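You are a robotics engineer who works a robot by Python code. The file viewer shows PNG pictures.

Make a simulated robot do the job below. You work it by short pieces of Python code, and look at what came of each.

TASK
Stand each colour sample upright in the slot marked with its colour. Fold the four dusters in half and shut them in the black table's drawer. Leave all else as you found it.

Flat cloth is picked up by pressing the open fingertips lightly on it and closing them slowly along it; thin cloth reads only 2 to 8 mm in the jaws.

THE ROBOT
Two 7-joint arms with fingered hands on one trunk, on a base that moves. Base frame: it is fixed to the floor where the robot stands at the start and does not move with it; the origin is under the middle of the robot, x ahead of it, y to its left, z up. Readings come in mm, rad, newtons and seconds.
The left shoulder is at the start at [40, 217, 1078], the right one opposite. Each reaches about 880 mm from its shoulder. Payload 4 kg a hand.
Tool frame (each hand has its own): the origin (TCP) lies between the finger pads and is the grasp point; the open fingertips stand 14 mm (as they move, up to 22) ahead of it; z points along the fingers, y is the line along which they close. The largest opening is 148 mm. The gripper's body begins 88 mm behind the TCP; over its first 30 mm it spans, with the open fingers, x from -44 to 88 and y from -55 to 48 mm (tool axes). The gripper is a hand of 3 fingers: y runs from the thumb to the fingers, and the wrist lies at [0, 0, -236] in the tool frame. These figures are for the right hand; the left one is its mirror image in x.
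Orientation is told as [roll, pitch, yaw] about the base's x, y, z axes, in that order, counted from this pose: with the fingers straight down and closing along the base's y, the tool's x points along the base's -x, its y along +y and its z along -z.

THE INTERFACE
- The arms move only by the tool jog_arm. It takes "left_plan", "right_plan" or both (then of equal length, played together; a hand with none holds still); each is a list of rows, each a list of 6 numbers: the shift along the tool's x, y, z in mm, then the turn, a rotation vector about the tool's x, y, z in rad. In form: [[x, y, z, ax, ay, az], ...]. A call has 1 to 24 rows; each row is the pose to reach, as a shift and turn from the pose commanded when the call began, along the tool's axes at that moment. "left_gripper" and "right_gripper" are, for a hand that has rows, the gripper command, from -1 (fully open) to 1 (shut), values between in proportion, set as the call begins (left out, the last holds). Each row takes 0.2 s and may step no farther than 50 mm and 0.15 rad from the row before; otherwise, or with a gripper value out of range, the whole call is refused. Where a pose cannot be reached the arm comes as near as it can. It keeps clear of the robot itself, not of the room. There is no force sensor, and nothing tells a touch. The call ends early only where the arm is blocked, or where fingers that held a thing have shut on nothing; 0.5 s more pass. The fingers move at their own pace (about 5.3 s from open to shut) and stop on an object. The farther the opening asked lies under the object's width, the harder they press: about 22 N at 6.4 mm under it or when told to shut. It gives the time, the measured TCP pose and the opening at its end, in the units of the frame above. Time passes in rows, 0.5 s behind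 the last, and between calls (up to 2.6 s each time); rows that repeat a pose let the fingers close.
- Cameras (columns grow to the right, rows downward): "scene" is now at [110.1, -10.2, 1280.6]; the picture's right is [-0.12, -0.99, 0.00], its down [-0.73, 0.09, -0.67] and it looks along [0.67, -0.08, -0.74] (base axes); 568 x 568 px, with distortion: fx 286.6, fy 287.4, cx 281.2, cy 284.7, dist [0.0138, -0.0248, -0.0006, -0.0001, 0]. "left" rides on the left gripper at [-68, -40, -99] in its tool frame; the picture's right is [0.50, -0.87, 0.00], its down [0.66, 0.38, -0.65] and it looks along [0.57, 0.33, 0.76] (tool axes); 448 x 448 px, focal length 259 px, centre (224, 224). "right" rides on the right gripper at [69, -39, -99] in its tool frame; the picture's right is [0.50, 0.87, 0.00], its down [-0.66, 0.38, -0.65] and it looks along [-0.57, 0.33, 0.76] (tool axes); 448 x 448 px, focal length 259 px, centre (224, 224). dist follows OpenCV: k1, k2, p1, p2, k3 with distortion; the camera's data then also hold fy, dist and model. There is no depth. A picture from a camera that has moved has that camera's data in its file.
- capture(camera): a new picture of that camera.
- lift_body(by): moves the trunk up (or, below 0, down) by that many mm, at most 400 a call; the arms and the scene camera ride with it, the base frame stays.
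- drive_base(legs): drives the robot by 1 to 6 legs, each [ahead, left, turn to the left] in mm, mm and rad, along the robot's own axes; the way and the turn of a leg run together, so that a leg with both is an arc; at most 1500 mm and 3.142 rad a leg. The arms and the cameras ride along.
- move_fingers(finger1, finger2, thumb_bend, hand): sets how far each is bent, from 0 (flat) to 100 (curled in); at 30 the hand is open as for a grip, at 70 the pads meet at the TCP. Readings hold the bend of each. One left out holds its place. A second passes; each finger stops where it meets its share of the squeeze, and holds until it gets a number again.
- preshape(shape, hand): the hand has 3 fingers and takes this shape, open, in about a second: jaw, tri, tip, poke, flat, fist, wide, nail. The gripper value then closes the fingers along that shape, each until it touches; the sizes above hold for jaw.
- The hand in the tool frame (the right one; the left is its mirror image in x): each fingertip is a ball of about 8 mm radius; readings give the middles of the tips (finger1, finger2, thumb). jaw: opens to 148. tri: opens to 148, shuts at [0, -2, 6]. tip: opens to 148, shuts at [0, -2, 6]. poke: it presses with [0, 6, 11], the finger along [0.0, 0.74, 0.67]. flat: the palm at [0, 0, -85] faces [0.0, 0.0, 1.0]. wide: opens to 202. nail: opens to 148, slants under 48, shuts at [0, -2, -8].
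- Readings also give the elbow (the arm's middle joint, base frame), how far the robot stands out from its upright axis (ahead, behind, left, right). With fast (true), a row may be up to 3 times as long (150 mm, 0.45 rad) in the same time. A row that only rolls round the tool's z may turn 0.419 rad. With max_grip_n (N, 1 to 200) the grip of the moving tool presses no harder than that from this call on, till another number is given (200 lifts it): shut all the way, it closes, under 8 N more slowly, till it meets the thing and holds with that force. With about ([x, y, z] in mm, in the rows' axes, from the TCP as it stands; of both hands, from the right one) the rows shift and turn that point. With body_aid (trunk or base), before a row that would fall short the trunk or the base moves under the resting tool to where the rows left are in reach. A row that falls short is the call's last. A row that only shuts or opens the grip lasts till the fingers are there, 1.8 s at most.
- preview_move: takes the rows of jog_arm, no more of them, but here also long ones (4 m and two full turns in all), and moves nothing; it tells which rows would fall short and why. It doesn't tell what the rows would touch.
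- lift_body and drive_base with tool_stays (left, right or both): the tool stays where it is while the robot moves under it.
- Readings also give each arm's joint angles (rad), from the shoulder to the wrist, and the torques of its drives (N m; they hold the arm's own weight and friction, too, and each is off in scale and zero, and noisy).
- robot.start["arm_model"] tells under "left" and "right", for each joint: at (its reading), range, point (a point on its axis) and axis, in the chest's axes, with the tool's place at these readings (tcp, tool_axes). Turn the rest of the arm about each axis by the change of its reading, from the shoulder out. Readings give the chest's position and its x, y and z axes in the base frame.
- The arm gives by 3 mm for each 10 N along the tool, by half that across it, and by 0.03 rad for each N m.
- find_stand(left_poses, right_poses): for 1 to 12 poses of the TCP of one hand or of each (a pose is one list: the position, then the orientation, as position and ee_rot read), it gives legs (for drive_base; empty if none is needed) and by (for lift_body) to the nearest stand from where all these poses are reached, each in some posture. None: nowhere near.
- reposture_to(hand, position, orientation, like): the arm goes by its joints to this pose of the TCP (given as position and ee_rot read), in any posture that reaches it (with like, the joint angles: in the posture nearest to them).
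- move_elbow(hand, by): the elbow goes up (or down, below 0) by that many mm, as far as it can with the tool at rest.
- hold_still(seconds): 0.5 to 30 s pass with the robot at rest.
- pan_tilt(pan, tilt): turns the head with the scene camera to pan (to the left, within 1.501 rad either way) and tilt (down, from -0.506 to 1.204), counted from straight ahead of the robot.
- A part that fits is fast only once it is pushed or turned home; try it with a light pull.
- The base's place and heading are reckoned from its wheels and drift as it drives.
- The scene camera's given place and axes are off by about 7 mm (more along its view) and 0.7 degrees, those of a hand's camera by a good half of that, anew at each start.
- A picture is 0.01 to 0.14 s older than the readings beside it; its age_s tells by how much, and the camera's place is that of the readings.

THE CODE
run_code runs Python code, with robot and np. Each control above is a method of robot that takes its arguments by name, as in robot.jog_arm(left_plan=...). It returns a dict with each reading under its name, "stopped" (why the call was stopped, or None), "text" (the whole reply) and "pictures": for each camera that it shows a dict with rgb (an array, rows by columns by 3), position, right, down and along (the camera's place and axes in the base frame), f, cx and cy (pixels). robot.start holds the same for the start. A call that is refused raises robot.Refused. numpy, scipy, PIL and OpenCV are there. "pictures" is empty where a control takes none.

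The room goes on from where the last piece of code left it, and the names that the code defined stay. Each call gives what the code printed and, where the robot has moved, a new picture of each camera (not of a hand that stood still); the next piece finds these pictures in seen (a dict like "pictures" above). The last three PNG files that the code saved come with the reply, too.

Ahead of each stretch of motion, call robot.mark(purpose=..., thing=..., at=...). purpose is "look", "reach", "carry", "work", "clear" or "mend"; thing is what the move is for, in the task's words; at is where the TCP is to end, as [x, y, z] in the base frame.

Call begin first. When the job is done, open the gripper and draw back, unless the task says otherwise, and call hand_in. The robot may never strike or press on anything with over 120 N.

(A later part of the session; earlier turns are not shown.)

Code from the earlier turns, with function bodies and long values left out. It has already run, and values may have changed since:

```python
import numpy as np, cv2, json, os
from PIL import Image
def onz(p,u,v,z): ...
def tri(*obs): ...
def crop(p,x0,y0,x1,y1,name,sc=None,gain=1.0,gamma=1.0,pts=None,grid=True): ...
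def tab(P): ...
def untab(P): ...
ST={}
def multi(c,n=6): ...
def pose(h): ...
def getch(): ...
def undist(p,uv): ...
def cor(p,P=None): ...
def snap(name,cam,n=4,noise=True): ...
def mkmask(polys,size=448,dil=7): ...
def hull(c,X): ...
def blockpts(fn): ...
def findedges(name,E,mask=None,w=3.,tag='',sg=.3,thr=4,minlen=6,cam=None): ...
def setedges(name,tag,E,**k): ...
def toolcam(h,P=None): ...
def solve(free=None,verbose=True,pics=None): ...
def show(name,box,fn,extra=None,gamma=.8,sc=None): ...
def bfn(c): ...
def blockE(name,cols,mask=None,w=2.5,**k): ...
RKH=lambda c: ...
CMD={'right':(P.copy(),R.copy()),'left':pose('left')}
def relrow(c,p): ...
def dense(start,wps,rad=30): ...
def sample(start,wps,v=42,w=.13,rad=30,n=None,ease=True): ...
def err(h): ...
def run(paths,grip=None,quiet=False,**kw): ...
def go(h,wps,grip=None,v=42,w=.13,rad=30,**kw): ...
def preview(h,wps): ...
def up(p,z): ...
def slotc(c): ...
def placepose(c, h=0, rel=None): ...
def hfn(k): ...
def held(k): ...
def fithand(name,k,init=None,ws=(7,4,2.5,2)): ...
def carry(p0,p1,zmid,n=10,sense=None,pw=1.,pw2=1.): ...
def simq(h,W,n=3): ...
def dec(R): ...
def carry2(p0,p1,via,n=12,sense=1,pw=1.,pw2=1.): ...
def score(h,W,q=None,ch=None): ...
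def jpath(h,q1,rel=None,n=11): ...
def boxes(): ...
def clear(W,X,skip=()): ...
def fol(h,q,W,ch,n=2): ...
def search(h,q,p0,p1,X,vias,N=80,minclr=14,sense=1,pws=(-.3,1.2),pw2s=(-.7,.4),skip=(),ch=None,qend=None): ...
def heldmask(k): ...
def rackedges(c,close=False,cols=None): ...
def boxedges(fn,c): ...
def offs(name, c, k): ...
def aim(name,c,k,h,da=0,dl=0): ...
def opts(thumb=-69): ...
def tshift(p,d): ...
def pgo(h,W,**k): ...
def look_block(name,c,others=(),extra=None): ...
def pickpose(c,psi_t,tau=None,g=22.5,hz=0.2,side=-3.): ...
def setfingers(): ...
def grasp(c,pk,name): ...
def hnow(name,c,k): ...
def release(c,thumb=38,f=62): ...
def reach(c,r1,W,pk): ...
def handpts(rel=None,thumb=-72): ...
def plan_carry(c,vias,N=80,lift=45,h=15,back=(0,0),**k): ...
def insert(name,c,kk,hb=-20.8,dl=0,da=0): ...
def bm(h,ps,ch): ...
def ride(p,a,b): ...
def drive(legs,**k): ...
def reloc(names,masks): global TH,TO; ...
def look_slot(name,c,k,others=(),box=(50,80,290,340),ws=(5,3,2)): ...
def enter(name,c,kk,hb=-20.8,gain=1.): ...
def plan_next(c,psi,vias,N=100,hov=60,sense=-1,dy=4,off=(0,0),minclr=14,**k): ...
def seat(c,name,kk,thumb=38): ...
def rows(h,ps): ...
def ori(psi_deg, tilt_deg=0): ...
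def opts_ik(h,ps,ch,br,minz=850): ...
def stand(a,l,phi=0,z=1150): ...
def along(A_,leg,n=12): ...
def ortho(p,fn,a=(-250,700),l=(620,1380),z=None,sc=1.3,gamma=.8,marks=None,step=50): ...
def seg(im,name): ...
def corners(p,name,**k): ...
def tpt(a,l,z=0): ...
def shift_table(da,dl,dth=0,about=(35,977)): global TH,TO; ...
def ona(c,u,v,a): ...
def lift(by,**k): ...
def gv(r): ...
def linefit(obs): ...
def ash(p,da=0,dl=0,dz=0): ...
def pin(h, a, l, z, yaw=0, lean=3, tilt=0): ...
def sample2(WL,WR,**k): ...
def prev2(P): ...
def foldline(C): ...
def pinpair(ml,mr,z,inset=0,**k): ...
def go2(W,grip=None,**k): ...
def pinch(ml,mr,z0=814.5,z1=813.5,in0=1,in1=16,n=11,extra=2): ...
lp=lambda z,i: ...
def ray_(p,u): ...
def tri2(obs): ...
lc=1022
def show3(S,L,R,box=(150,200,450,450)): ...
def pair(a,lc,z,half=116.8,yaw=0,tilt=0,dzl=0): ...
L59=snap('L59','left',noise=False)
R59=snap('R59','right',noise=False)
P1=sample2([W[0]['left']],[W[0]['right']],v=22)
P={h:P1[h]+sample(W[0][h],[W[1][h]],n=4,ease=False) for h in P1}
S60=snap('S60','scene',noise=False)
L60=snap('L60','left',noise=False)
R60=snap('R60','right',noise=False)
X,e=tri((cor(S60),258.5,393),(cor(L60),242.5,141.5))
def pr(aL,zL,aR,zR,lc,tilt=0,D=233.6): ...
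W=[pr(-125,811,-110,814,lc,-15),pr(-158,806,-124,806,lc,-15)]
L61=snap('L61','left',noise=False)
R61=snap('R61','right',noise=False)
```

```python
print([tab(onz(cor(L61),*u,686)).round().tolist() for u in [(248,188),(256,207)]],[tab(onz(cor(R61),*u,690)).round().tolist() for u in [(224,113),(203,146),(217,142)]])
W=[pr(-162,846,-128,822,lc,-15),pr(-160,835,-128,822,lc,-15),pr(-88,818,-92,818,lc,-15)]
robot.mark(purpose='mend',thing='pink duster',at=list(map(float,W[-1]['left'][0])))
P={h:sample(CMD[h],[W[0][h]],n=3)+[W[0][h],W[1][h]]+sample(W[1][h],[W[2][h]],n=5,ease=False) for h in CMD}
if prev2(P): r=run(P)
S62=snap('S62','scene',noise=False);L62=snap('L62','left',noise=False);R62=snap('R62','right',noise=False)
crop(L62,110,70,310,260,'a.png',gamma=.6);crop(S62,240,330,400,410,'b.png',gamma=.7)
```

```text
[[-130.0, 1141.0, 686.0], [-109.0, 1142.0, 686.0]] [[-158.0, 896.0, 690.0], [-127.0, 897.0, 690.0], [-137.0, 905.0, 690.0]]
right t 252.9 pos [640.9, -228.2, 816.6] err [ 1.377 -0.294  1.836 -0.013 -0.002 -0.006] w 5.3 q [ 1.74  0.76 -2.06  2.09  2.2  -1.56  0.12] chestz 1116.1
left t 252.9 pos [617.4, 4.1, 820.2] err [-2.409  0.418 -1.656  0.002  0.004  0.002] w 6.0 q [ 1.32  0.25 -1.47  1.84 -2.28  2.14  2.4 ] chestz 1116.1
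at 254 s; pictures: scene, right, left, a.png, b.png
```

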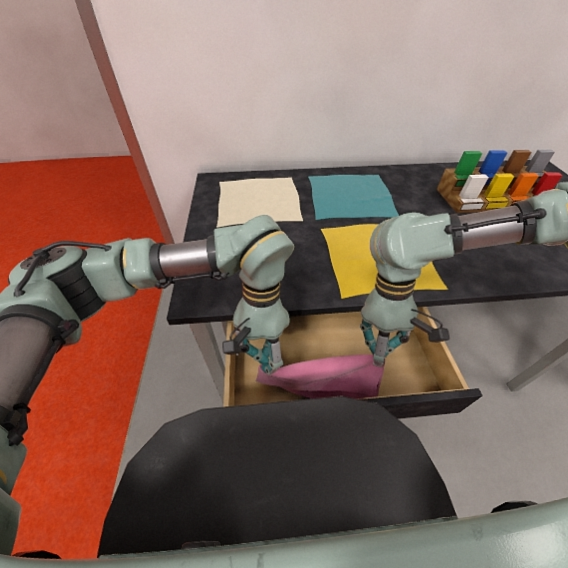

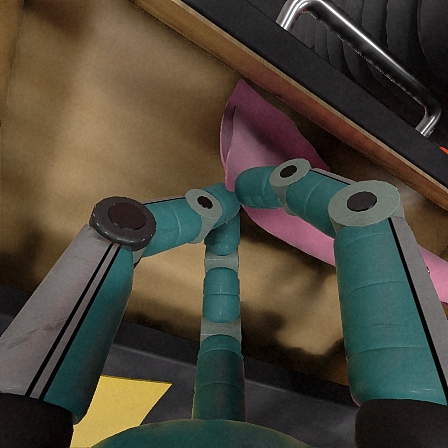

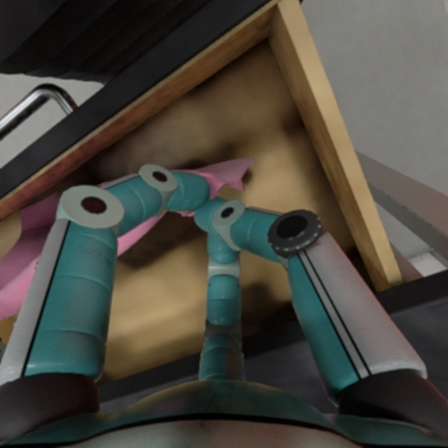

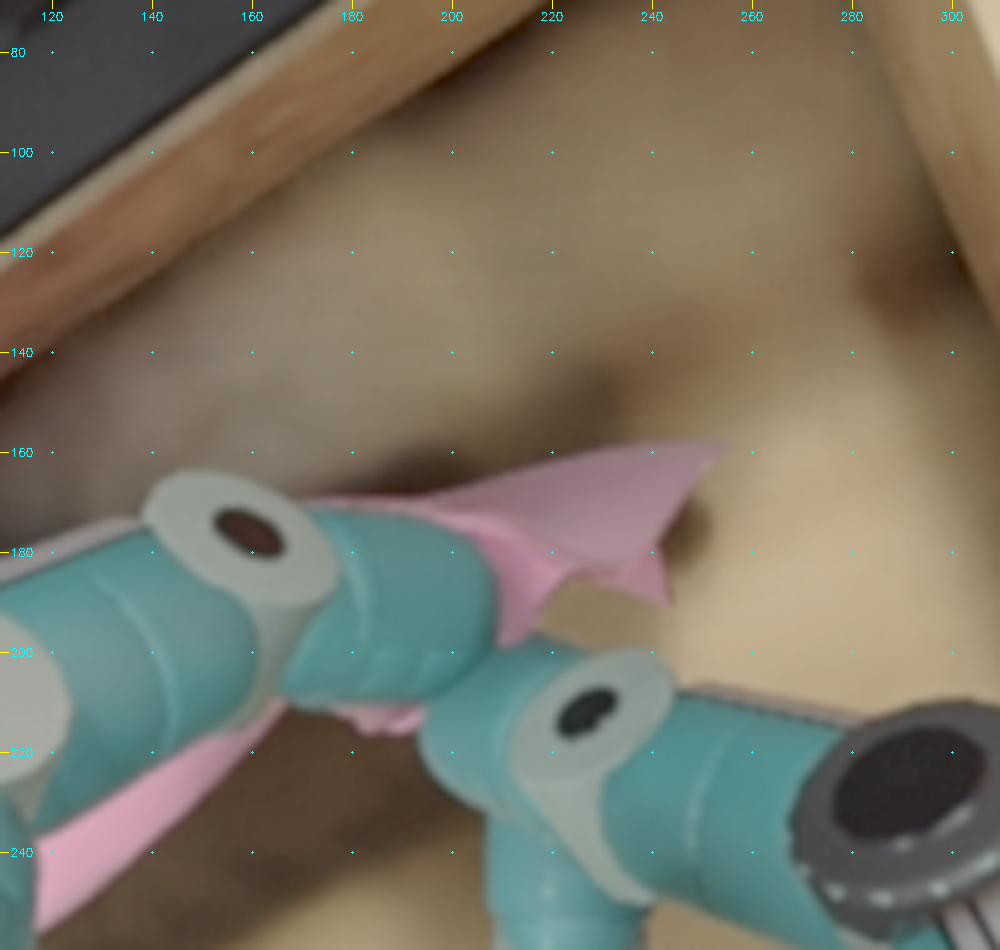

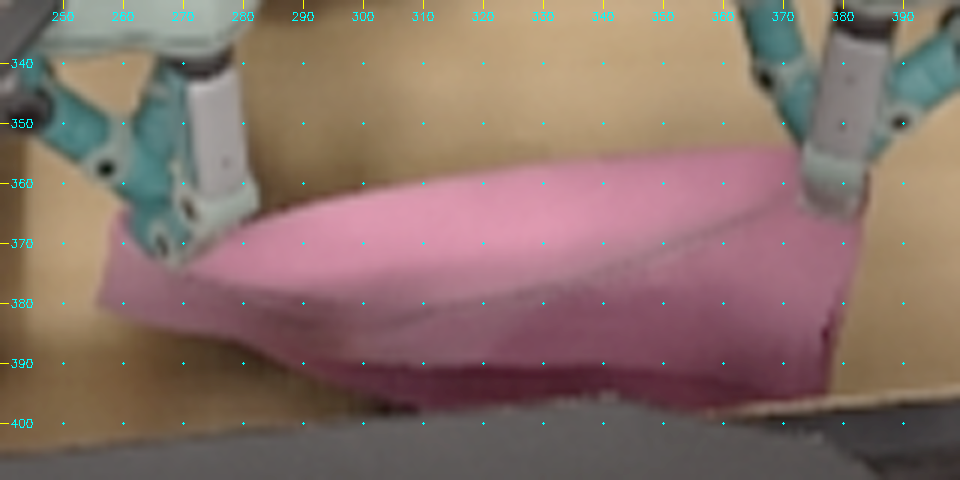

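```python
print([tab(onz(cor(L62),*u,z)).round().tolist() for u in [(243,190),(256,158)] for z in (686,700,715)])
print([tab(onz(cor(S62),*u,686)).round().tolist() for u in [(280,386.5),(290,392),(305,398)]])
print([tab(onz(cor(R62),*u,686)).round().tolist() for u in [(241,78),(290,120),(330,168)]])
def pr(aL,zL,aR,zR,lc,tilt=0,D=233.6,tw=0,twr=0):
    hl=np.sqrt(D**2-(aL-aR)**2-(zL-zR)**2)/2;yaw=-np.degrees(np.arctan2(aL-aR,2*hl))
    return {'left':pin('left',aL,lc+hl,zL,yaw+tw,tilt=tilt),'right':pin('right',aR,lc-hl,zR,yaw+twr,tilt=tilt)}
for tw in (25,35,45):
    W=[pr(-125,836,-110,820,lc,-10,237,tw),pr(-85,818,-90,818,lc,-10,237,tw),pr(-125,803,-128,803,lc,-10,237,tw),pr(-30,704,-30,704,lc,0,237,tw*.3)]
    P=sample2([w['left'] for w in W],[w['right'] for w in W],v=22,rad=10)
    print(tw,prev2(P),score('left',P['left']))
print([j['range'] for j in robot.start['arm_model']['left']['joints']] if 'joints' in robot.start['arm_model']['left'] else robot.start['arm_model']['left'].keys())
```

```text
[[-56.0, 1130.0, 686.0], [-60.0, 1133.0, 700.0], [-65.0, 1136.0, 715.0], [-78.0, 1156.0, 686.0], [-81.0, 1157.0, 700.0], [-84.0, 1159.0, 715.0]]
[[-91.0, 1102.0, 686.0], [-105.0, 1081.0, 686.0], [-121.0, 1050.0, 686.0]]
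[[-157.0, 900.0, 686.0], [-151.0, 955.0, 686.0], [-134.0, 1017.0, 686.0]]
25 True {'err': np.float64(0.1), 'q2max': np.float64(0.3), 'marg': np.float64(0.06), 'q6': (np.float64(1.9), np.float64(2.22)), 'end': array([ 1.15,  0.25, -1.58,  1.7 , -2.6 ,  1.9 ,  2.55]), 'elbz': 968}
35 True {'err': np.float64(0.1), 'q2max': np.float64(0.3), 'marg': np.float64(0.06), 'q6': (np.float64(2.08), np.float64(2.48)), 'end': array([ 1.04,  0.24, -1.43,  1.69, -2.79,  2.08,  2.45]), 'elbz': 937}
45 True {'err': np.float64(4.4), 'q2max': np.float64(0.3), 'marg': np.float64(0.06), 'q6': (np.float64(2.09), np.float64(2.61)), 'end': array([ 1.03,  0.24, -1.41,  1.69, -2.8 ,  2.09,  2.48]), 'elbz': 927}
dict_keys(['at', 'range', 'point', 'axis', 'slides', 'tcp', 'tool_axes', 'P', 'A', 'lo', 'hi', 'RT'])
at 254 s; pictures: scene
```

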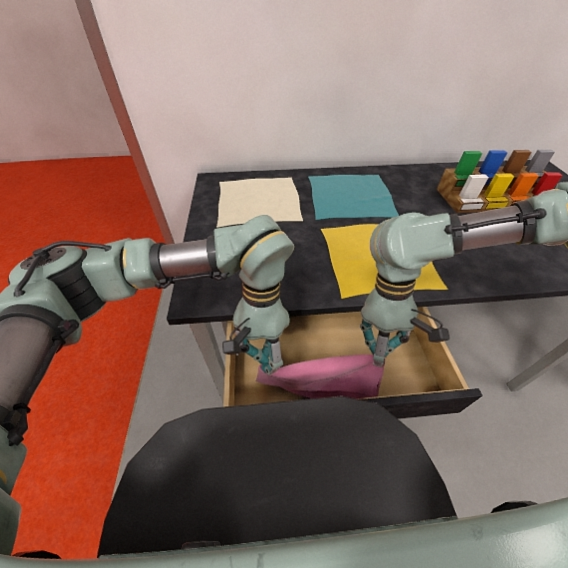

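```python
W=[pr(-115,834,-105,819,lc,-13,235.5,14),pr(-140,832,-122,816,lc,-10,237,28)]
robot.mark(purpose='mend',thing='pink duster',at=list(map(float,W[-1]['left'][0])))
r=go2(W,v=20,w=.11,rad=15)
S63=snap('S63','scene',noise=False);L63=snap('L63','left',noise=False);R63=snap('R63','right',noise=False)
crop(L63,130,110,310,280,'a.png',gamma=.6)
```

```text
left t 255.5 pos [565.4, -0.6, 834.2] err [-2.211 -1.099 -1.789  0.004 -0.     0.004] w 5.8 q [ 1.12  0.27 -1.23  2.15 -2.6   2.41  3.01] chestz 1116.2
right t 255.5 pos [611.8, -232.9, 813.9] err [ 0.908 -0.293  2.311 -0.011 -0.004 -0.005] w 5.3 q [ 1.74  0.8  -2.06  2.28  2.03 -1.53  0.22] chestz 1116.2
at 255 s; pictures: scene, right, left, a.png
```

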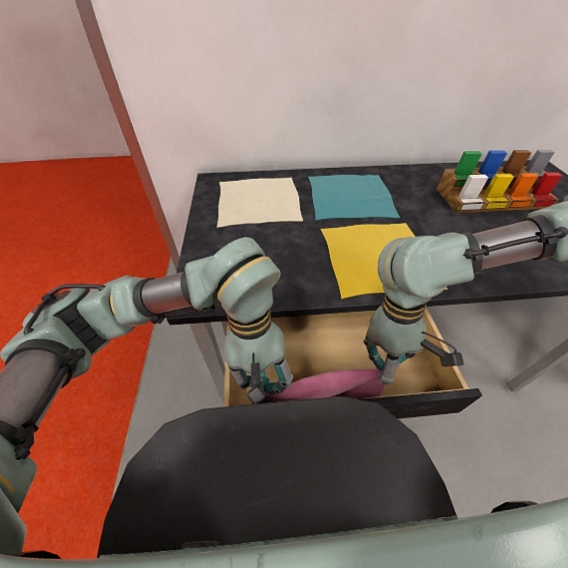

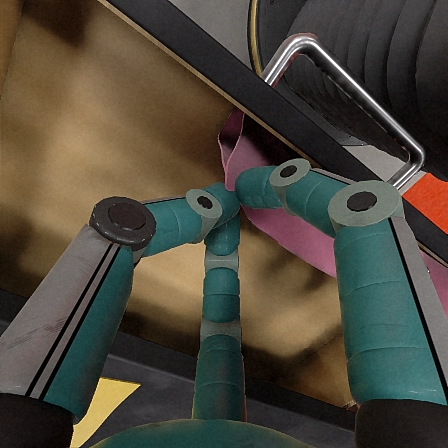

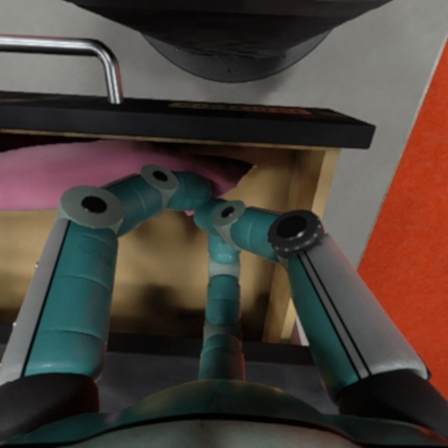

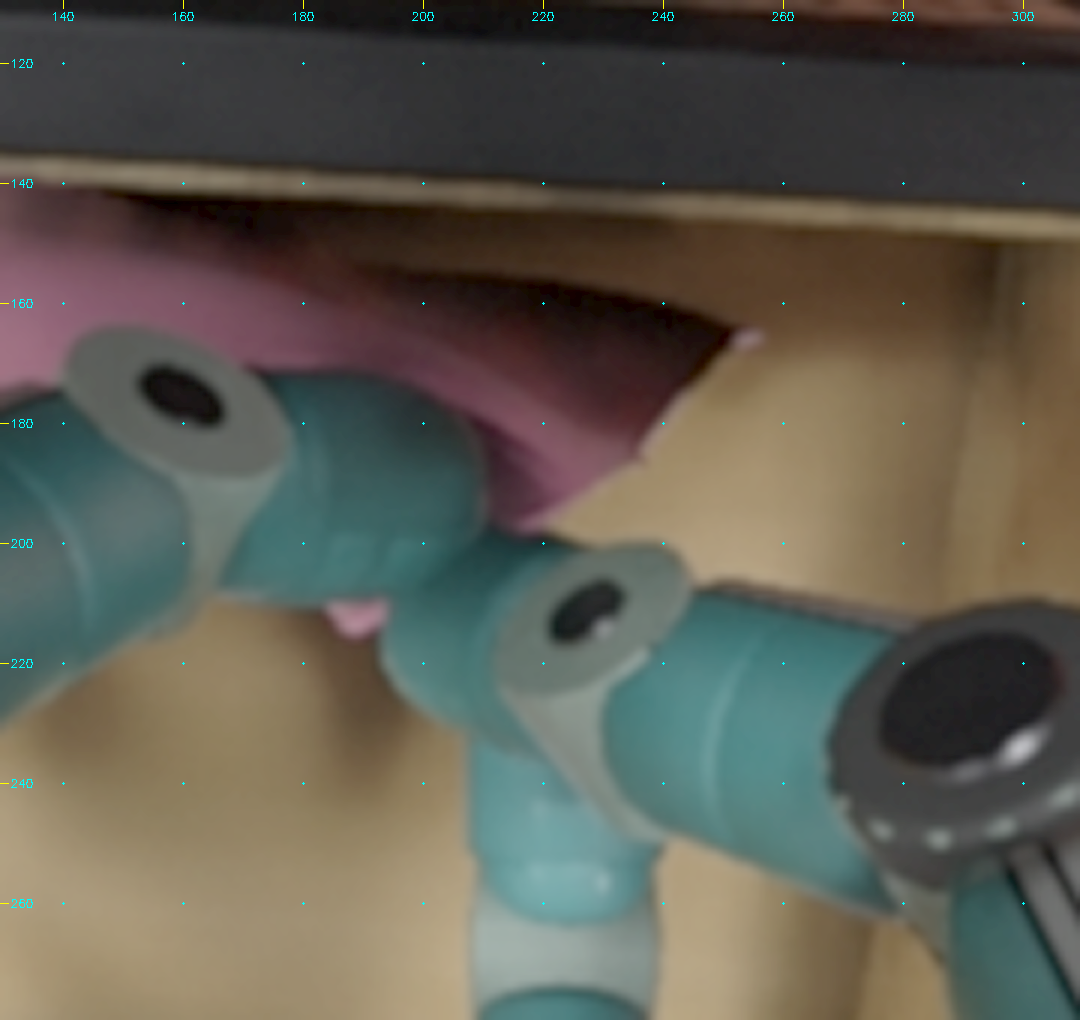

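```python
print([tab(onz(cor(L63),*u,z)).round().tolist() for u in [(255,166),(220,156)] for z in (700,725)])
W=[pr(-78,811,-86,815,lc,-10,237,28)]
robot.mark(purpose='carry',thing='pink duster',at=list(map(float,W[-1]['left'][0])))
P={h:sample(CMD[h],[W[0][h]],n=5,ease=False) for h in CMD}
if prev2(P): r=run(P)
S64=snap('S64','scene',noise=False);L64=snap('L64','left',noise=False);R64=snap('R64','right',noise=False)
crop(L64,110,70,310,260,'a.png',gamma=.6);crop(S64,240,330,400,410,'b.png',gamma=.7)
```

```text
[[-124.0, 1167.0, 700.0], [-132.0, 1165.0, 725.0], [-132.0, 1133.0, 700.0], [-139.0, 1134.0, 725.0]]
right t 257.1 pos [647.2, -229.4, 813.7] err [ 1.417 -0.629  1.605 -0.007 -0.006 -0.005] w 5.3 q [ 1.74  0.78 -2.05  2.14  2.08 -1.52  0.2 ] chestz 1116.3
left t 257.1 pos [626.9, 7.4, 813.2] err [-2.207 -1.068 -1.791 -0.002  0.003 -0.002] w 5.8 q [ 1.16  0.29 -1.28  1.92 -2.56  2.29  2.76] chestz 1116.3
at 258 s; pictures: scene, right, left, a.png, b.png
```

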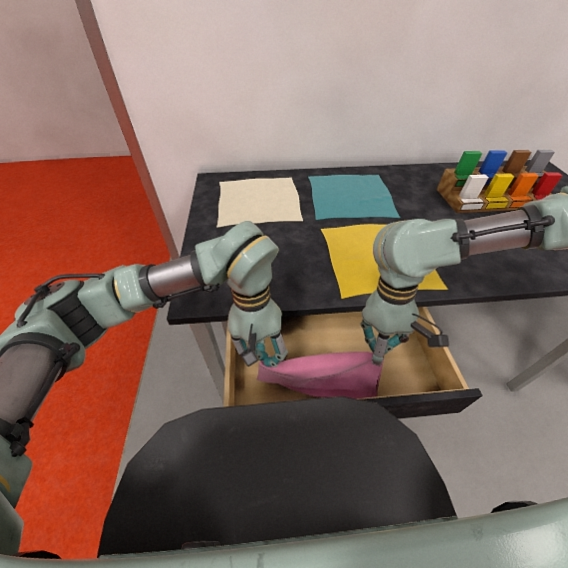

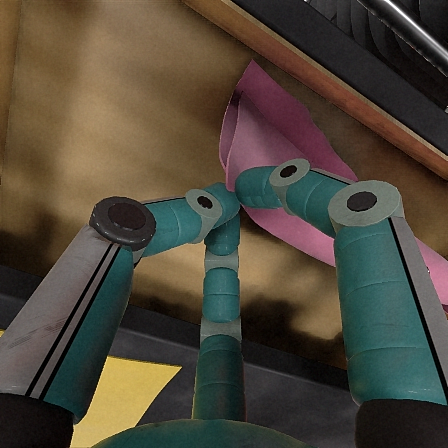

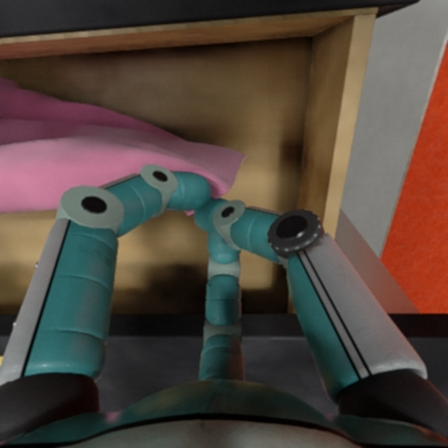

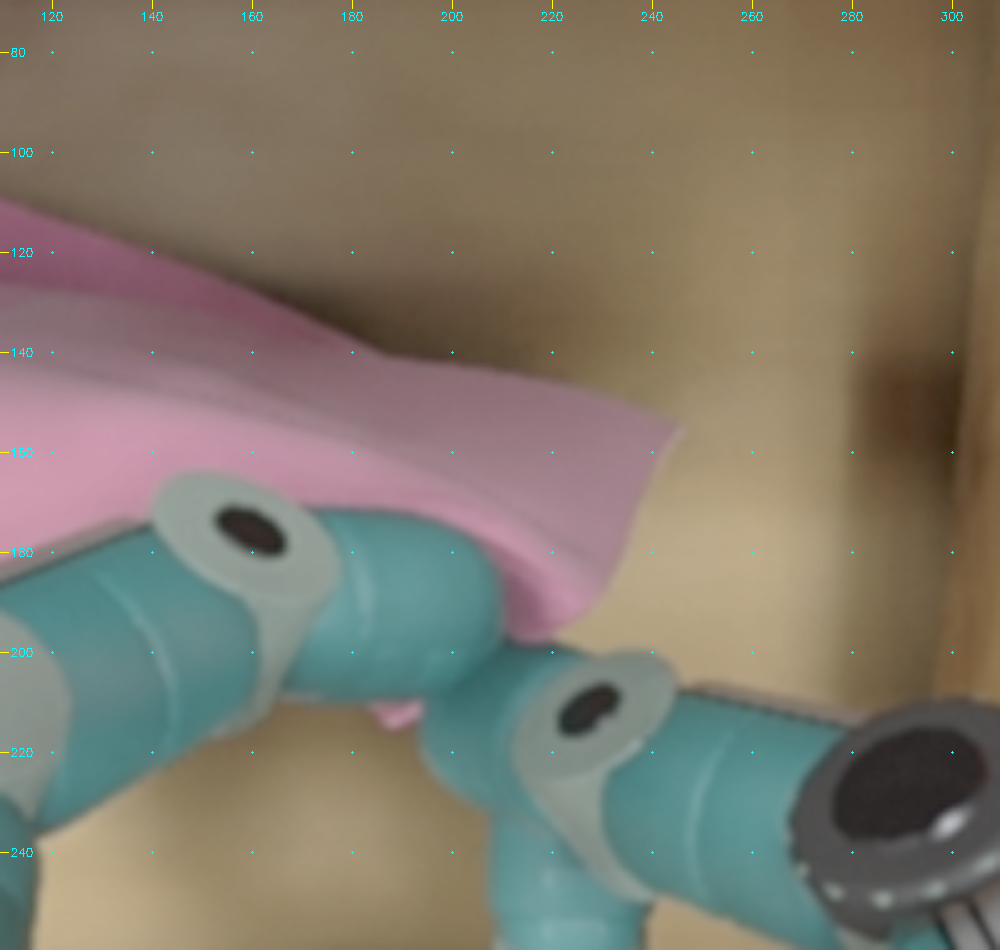

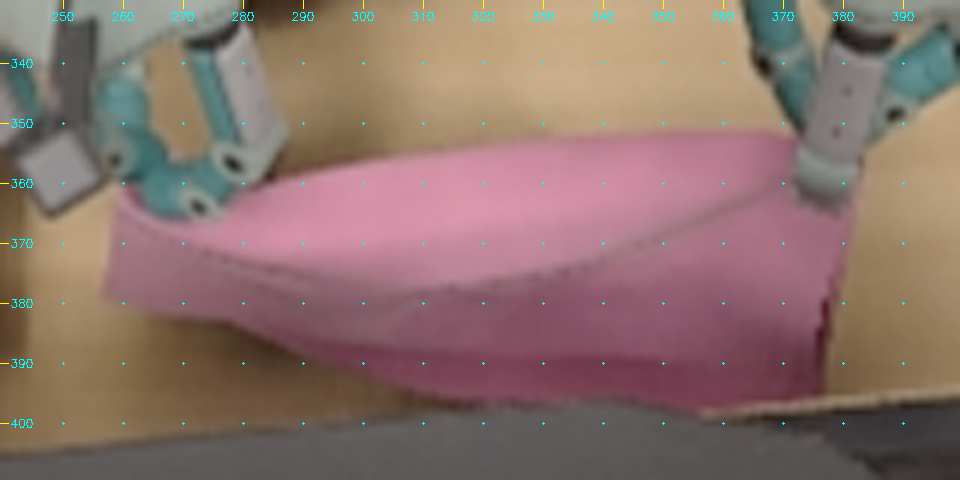

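```python
W=[pr(-120,858,-108,821,lc,-12,237,24),pr(-160,862,-128,821,lc,-12,237,22)]
robot.mark(purpose='mend',thing='pink duster',at=list(map(float,W[-1]['left'][0])))
r=go2(W,v=24,rad=15)
S65=snap('S65','scene',noise=False);L65=snap('L65','left',noise=False);R65=snap('R65','right',noise=False)
crop(L65,130,110,310,280,'a.png',gamma=.6)
```

```text
left t 259.2 pos [545.6, -5.3, 864.7] err [-2.635 -1.081 -2.147  0.004  0.003  0.   ] w 5.8 q [ 1.15  0.25 -1.18  2.2  -2.52  2.46  3.04] chestz 1116.2
right t 259.2 pos [605.2, -231.2, 819.2] err [ 1.231  0.01   2.104 -0.014 -0.006 -0.003] w 5.3 q [ 1.75  0.79 -2.06  2.28  2.08 -1.55  0.17] chestz 1116.2
at 260 s; pictures: scene, right, left, a.png
```

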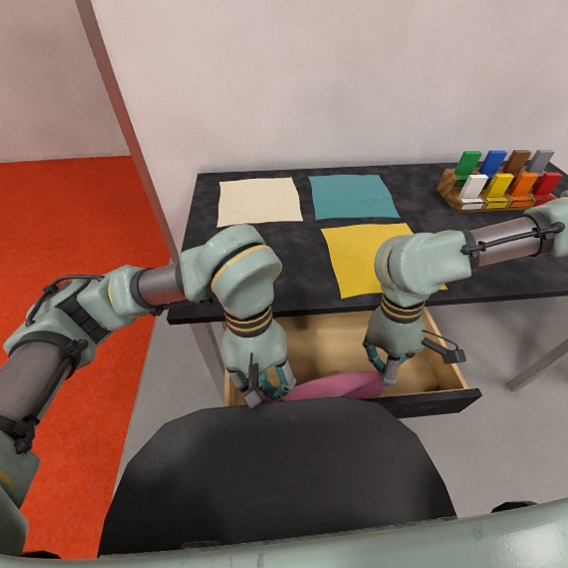

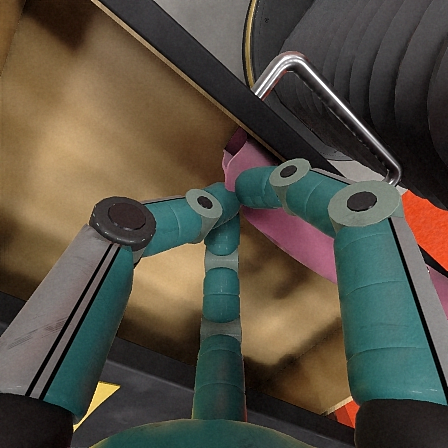

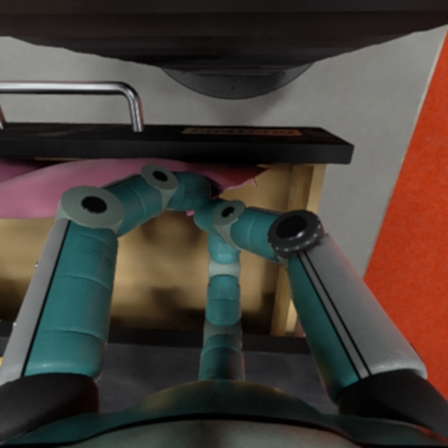

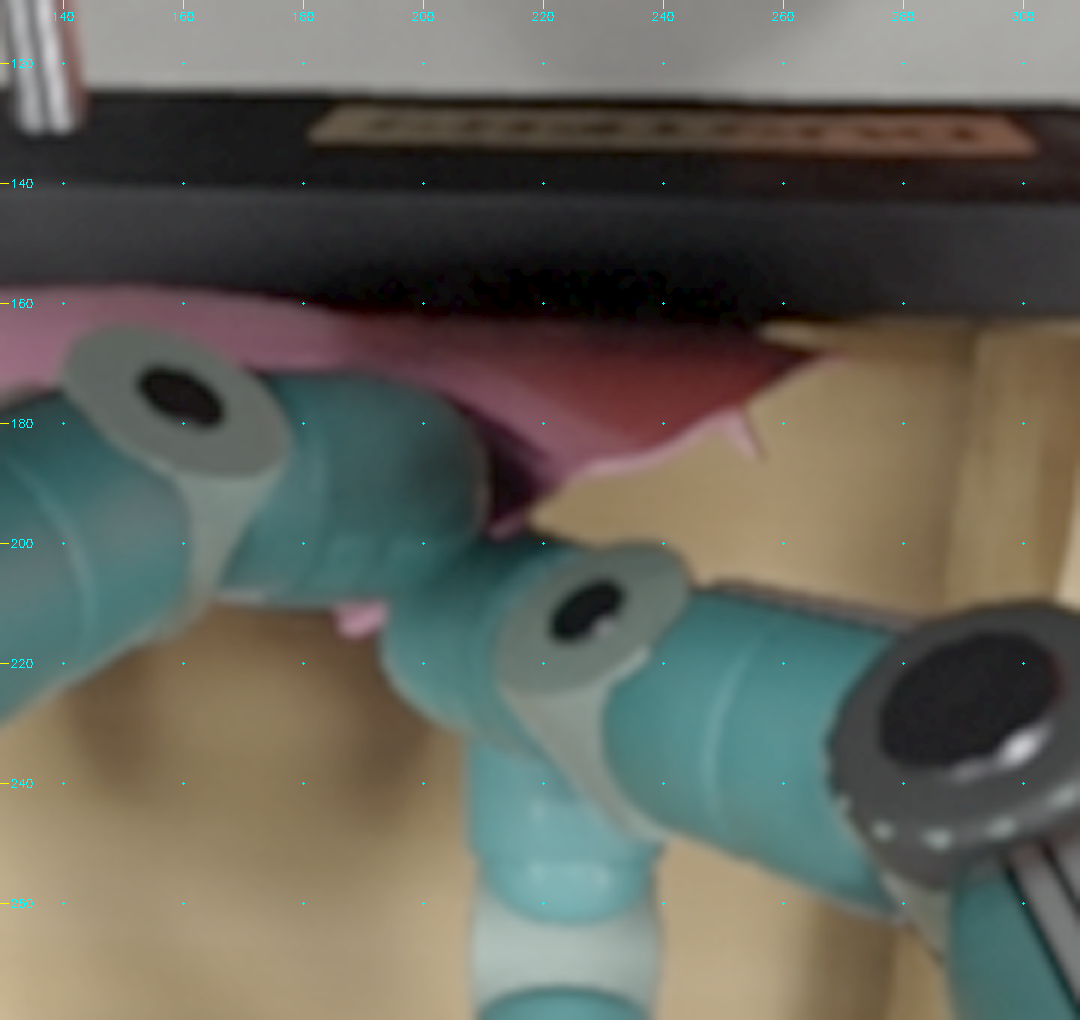

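```python
print([tab(onz(cor(L65),*u,z)).round().tolist() for u in [(256,186),(270,169)] for z in (700,725,760)])
W=[pr(-160,847,-128,820,lc,-12,237,22),pr(-78,831,-88,818,lc,-12,237,26)]
robot.mark(purpose='carry',thing='pink duster',at=list(map(float,W[-1]['left'][0])))
P={h:[W[0][h]]+sample(W[0][h],[W[1][h]],n=6,ease=False) for h in CMD}
if prev2(P): r=run(P)
S66=snap('S66','scene',noise=False);L66=snap('L66','left',noise=False);R66=snap('R66','right',noise=False)
crop(L66,110,70,310,260,'a.png',gamma=.6);crop(S66,240,330,400,410,'b.png',gamma=.7)
```

```text
[[-115.0, 1166.0, 700.0], [-125.0, 1164.0, 725.0], [-138.0, 1162.0, 760.0], [-135.0, 1180.0, 700.0], [-143.0, 1177.0, 725.0], [-153.0, 1173.0, 760.0]]
right t 261.5 pos [645.8, -229.3, 816.2] err [ 0.646 -0.532  2.008 -0.011 -0.004 -0.006] w 5.3 q [ 1.75  0.78 -2.05  2.12  2.14 -1.53  0.17] chestz 1116.1
left t 261.5 pos [627.4, 7.0, 833.2] err [-2.006 -0.572 -1.795 -0.001  0.005 -0.002] w 5.8 q [ 1.19  0.28 -1.26  1.9  -2.51  2.33  2.69] chestz 1116.1
at 263 s; pictures: scene, right, left, a.png, b.png
```

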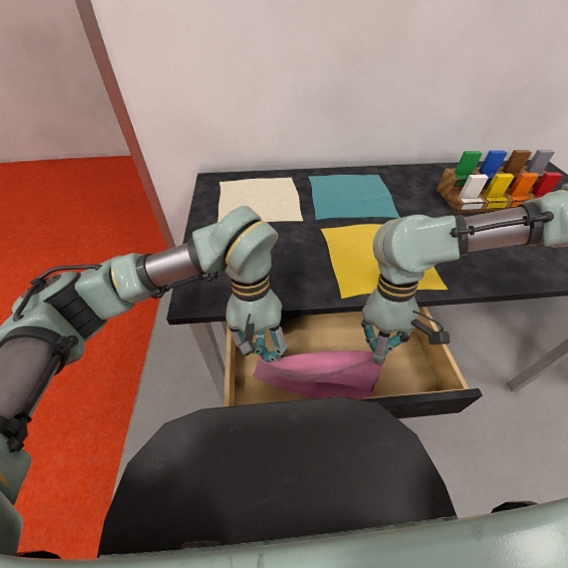

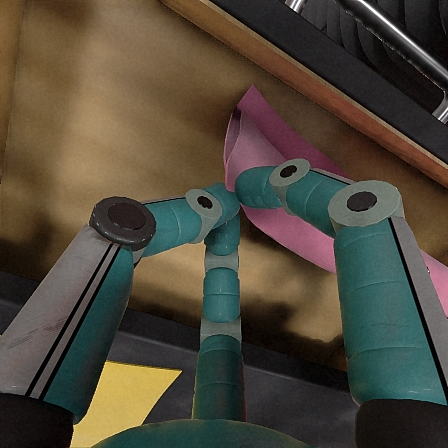

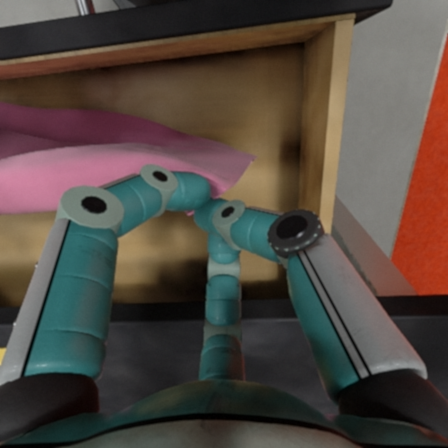

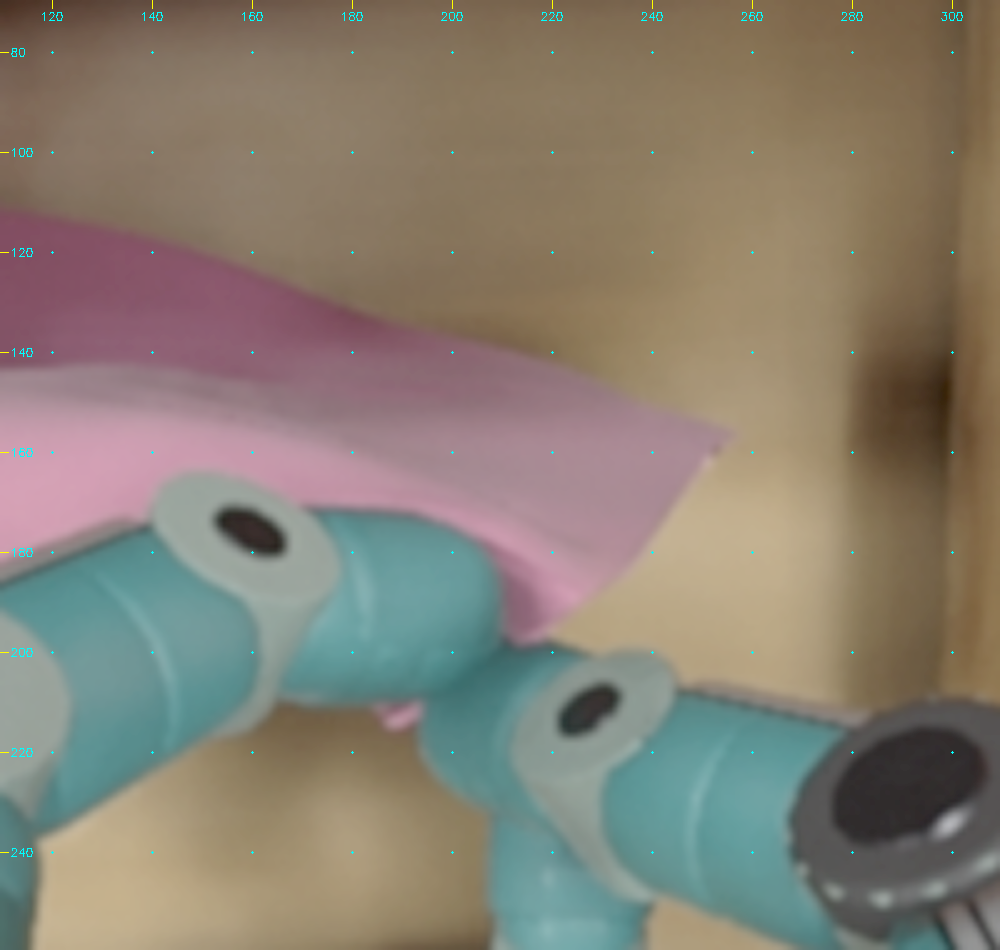

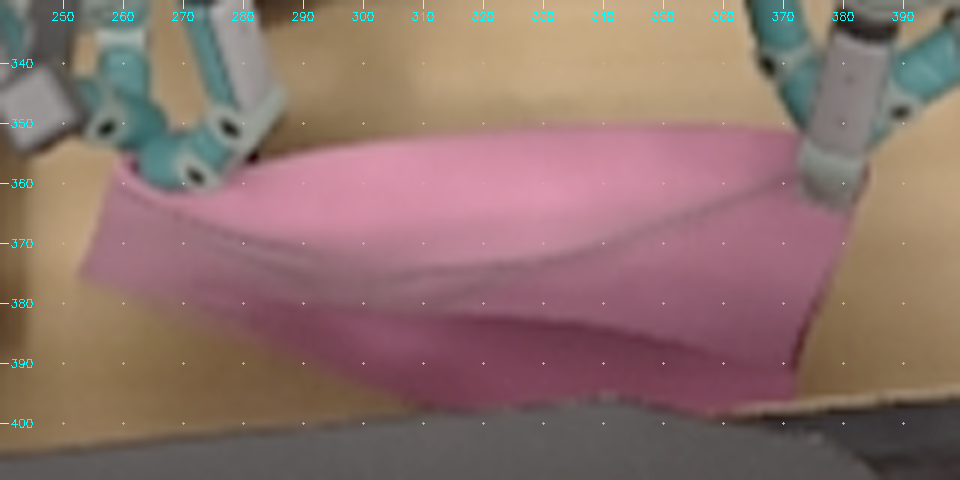

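```python
lc2=1122
W1=[pr(-70,930,-70,920,1035,-4,236,12),pr(0,992,0,982,1070,6,235,0),pr(150,990,150,980,lc2,16,235),pr(232,976,232,966,lc2,20,235)]
W2=[pr(185,948,185,940,lc2,16,235),pr(142,912,142,914,lc2,10,235),pr(105,866,105,868,lc2,4,235),pr(88,832,88,832,lc2,0,235)]
P=sample2([w['left'] for w in W1+W2],[w['right'] for w in W1+W2],v=30,rad=30)
print(len(P['left']),prev2(P))
for h in P: print(h,score(h,P[h]))
```

```text
22 True
left {'err': np.float64(0.1), 'q2max': np.float64(0.4), 'marg': np.float64(0.34), 'q6': (np.float64(1.94), np.float64(2.42)), 'end': array([ 1.39,  0.4 , -1.43,  1.48, -2.46,  2.05,  1.94]), 'elbz': 1007}
right {'err': np.float64(0.1), 'q2max': np.float64(0.76), 'marg': np.float64(0.36), 'q6': (np.float64(-1.66), np.float64(-1.56)), 'end': array([ 1.68,  0.38, -1.92,  1.49,  2.14, -1.57, -0.03]), 'elbz': 1145}
at 263 s; pictures: scene
```

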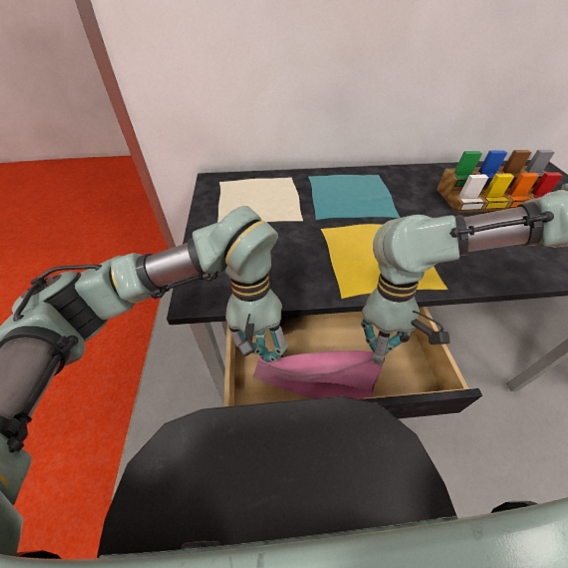

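```python
robot.mark(purpose='mend',thing='pink duster',at=list(map(float,W2[-1]['left'][0])))
Pa=sample2([w['left'] for w in W1],[w['right'] for w in W1],v=34,rad=40)
Pb={h:sample(W1[-1][h],[w[h] for w in W2],n=11,rad=20) for h in Pa}
r=run({h:Pa[h]+Pb[h] for h in Pa})
S67=snap('S67','scene',noise=False);L67=snap('L67','left',noise=False);R67=snap('R67','right',noise=False)
ortho(S67,'a.png',a=(0,400),l=(880,1350),sc=2.2)
```

```text
left t 270.5 pos [780.3, 124.9, 834.5] err [-1.975  0.186 -2.513  0.004 -0.002 -0.003] w 6.0 q [ 1.42  0.41 -1.47  1.52 -2.42  2.03  1.99] chestz 1117.5
right t 270.5 pos [808.0, -108.3, 831.7] err [ 1.803 -0.14   0.308 -0.01  -0.004  0.001] w 5.3 q [ 1.69  0.4  -1.92  1.54  2.12 -1.56 -0.  ] chestz 1117.5
at 270 s; pictures: scene, right, left, a.png
```

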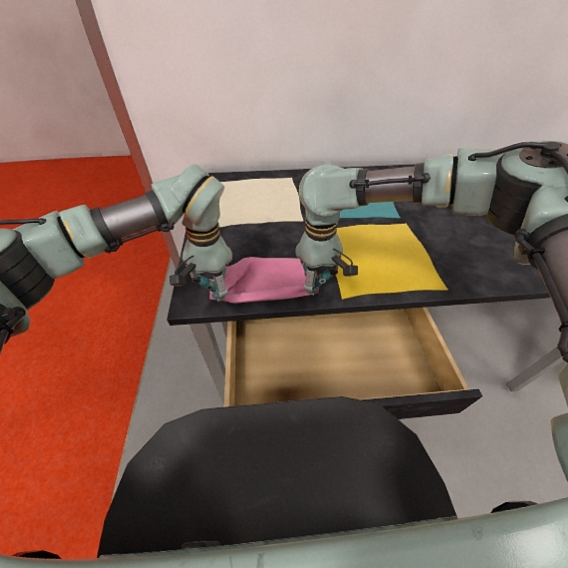

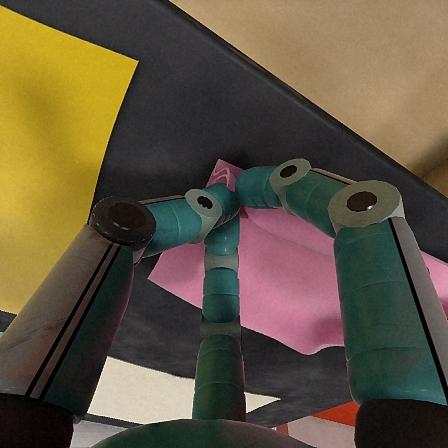

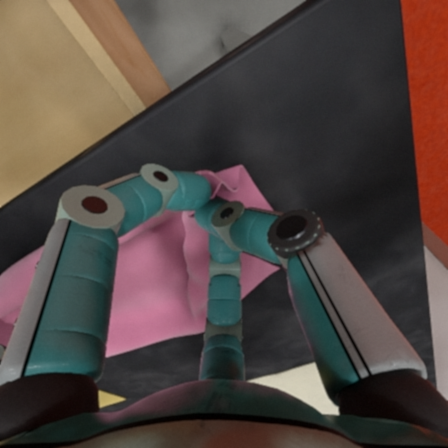

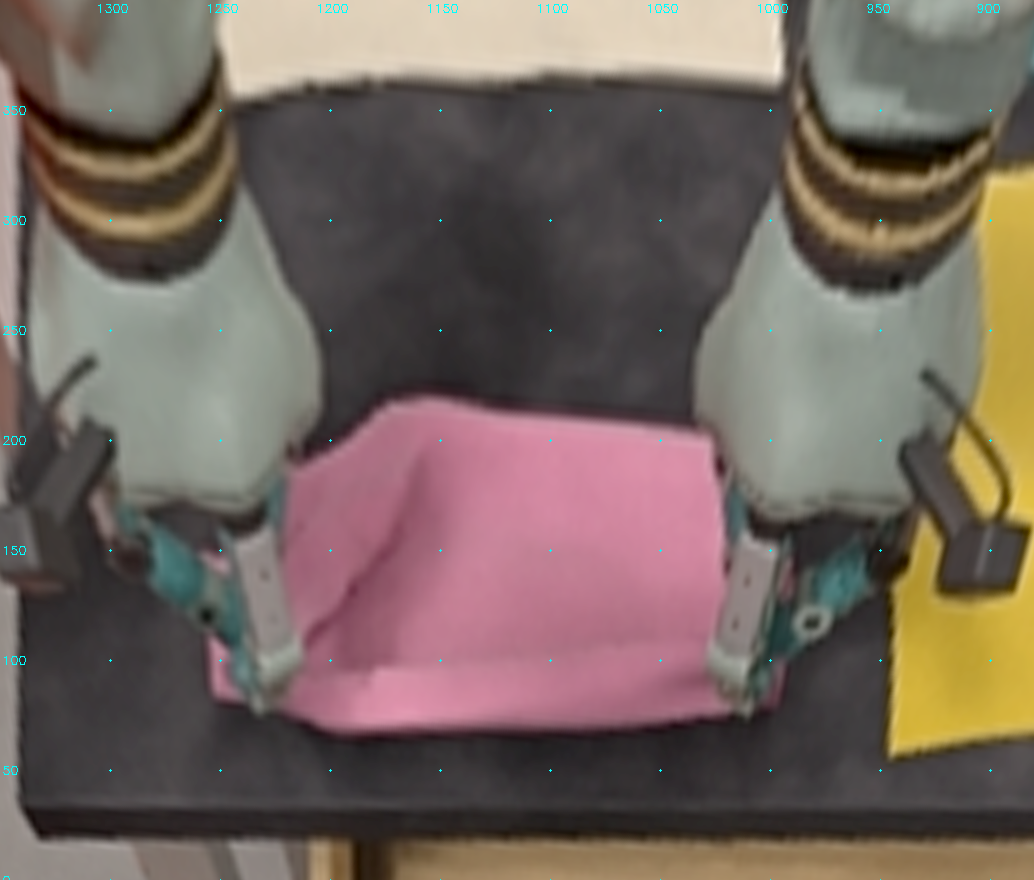

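```python
Lm=multi('left',8);crop(Lm,90,140,330,380,'a.png',gamma=.9)
Rm=multi('right',8);crop(Rm,130,140,370,380,'b.png',gamma=.9)
ims=[]
for p in (L67,R67):
    ortho(p,'/tmp/o1.png',a=(40,260),l=(950,1300),sc=2.8);ims.append(np.array(Image.open('/tmp/o1.png')))
Image.fromarray(np.vstack(ims)).save('c.png')
```

```text
at 270 s; pictures: b.png, o1.png, c.png
```

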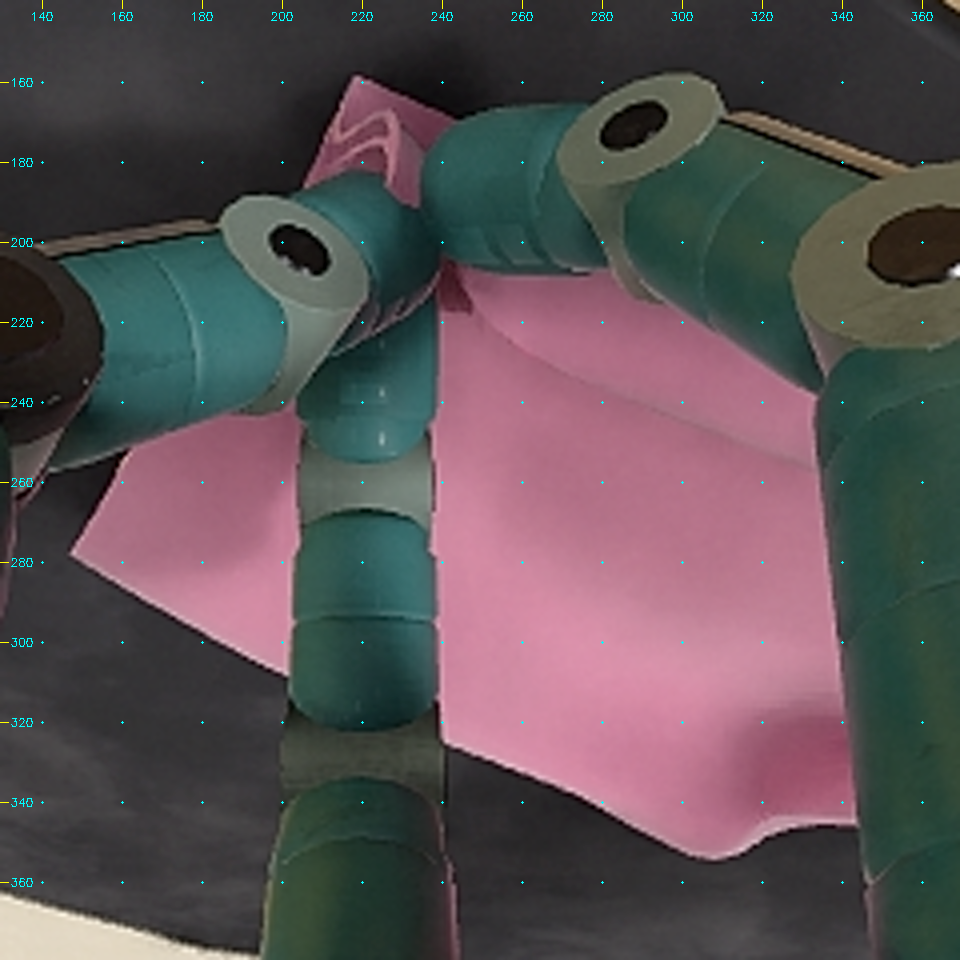

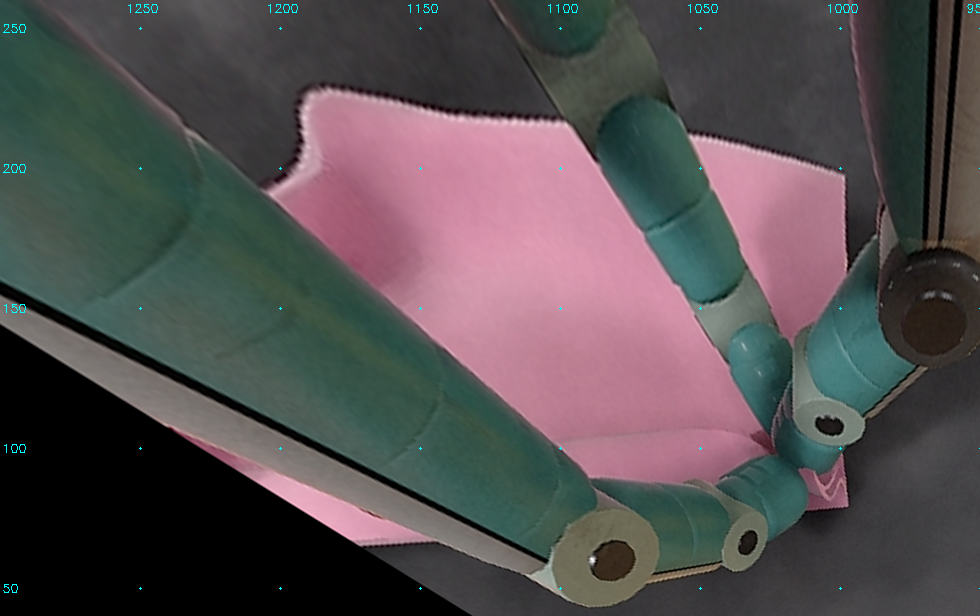

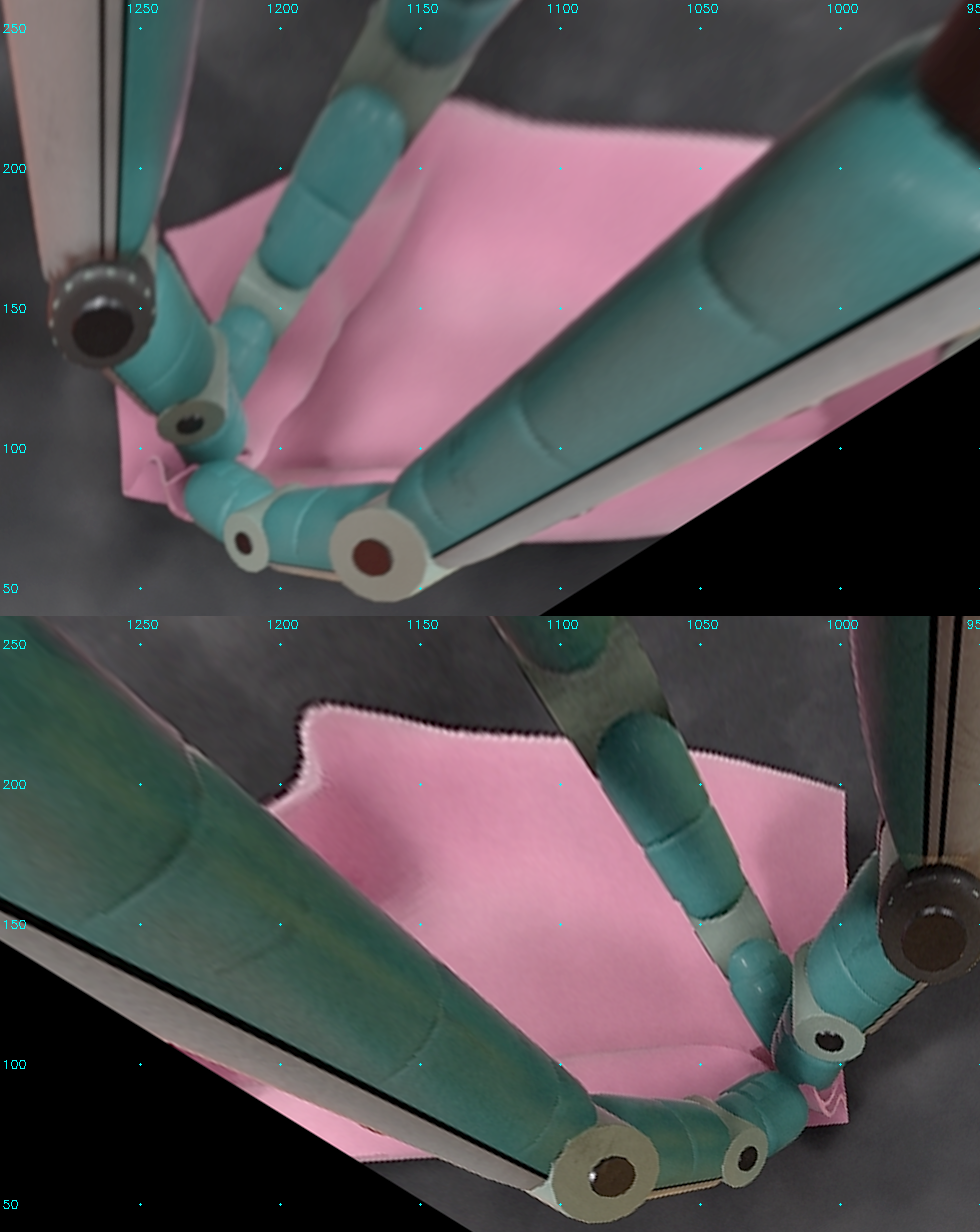

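```python
robot.mark(purpose='clear',thing='pink duster',at=list(map(float,untab([150,1250,872]))))
W=[pr(88,836,88,836,lc2,0,237),pr(92,852,92,852,lc2,0,242),pr(150,872,162,872,lc2,0,250)]
P={h:[CMD[h]]*3+sample(CMD[h],[w[h] for w in W],n=6,rad=15) for h in CMD}
if prev2(P): r=run(P,grip={'left':gv(32),'right':gv(32)})
S68=snap('S68','scene',noise=False);L68=snap('L68','left',noise=False);R68=snap('R68','right',noise=False)
ims=[]
for p in (S68,L68,R68):
    ortho(p,'a.png',a=(30,250),l=(950,1300),sc=2.6);ims.append(np.array(Image.open('a.png')))
Image.fromarray(np.vstack(ims)).save('a.png')
print(ST['left_fingertips'],ST['right_fingertips'])
```

```text
right t 273.4 pos [882.7, -106.7, 871.6] err [ 1.428  0.121  0.394 -0.012 -0.    -0.003] w 48.5 q [ 1.68  0.3  -1.84  1.13  2.26 -1.72 -0.29] chestz 1117.5
left t 273.4 pos [841.1, 139.2, 874.3] err [-1.945  0.385 -2.323  0.002 -0.003  0.001] w 48.5 q [ 1.52  0.32 -1.49  1.18 -2.36  2.04  1.8 ] chestz 1117.5
[[-27.9, 16.6, 6.1], [28.3, 15.1, 5.1], [-0.3, -31.6, 6.0]] [[28.0, 16.2, 6.3], [-26.7, 15.9, 6.4], [0.9, -32.2, 5.6]]
at 273 s; pictures: scene, right, left, a.png
```

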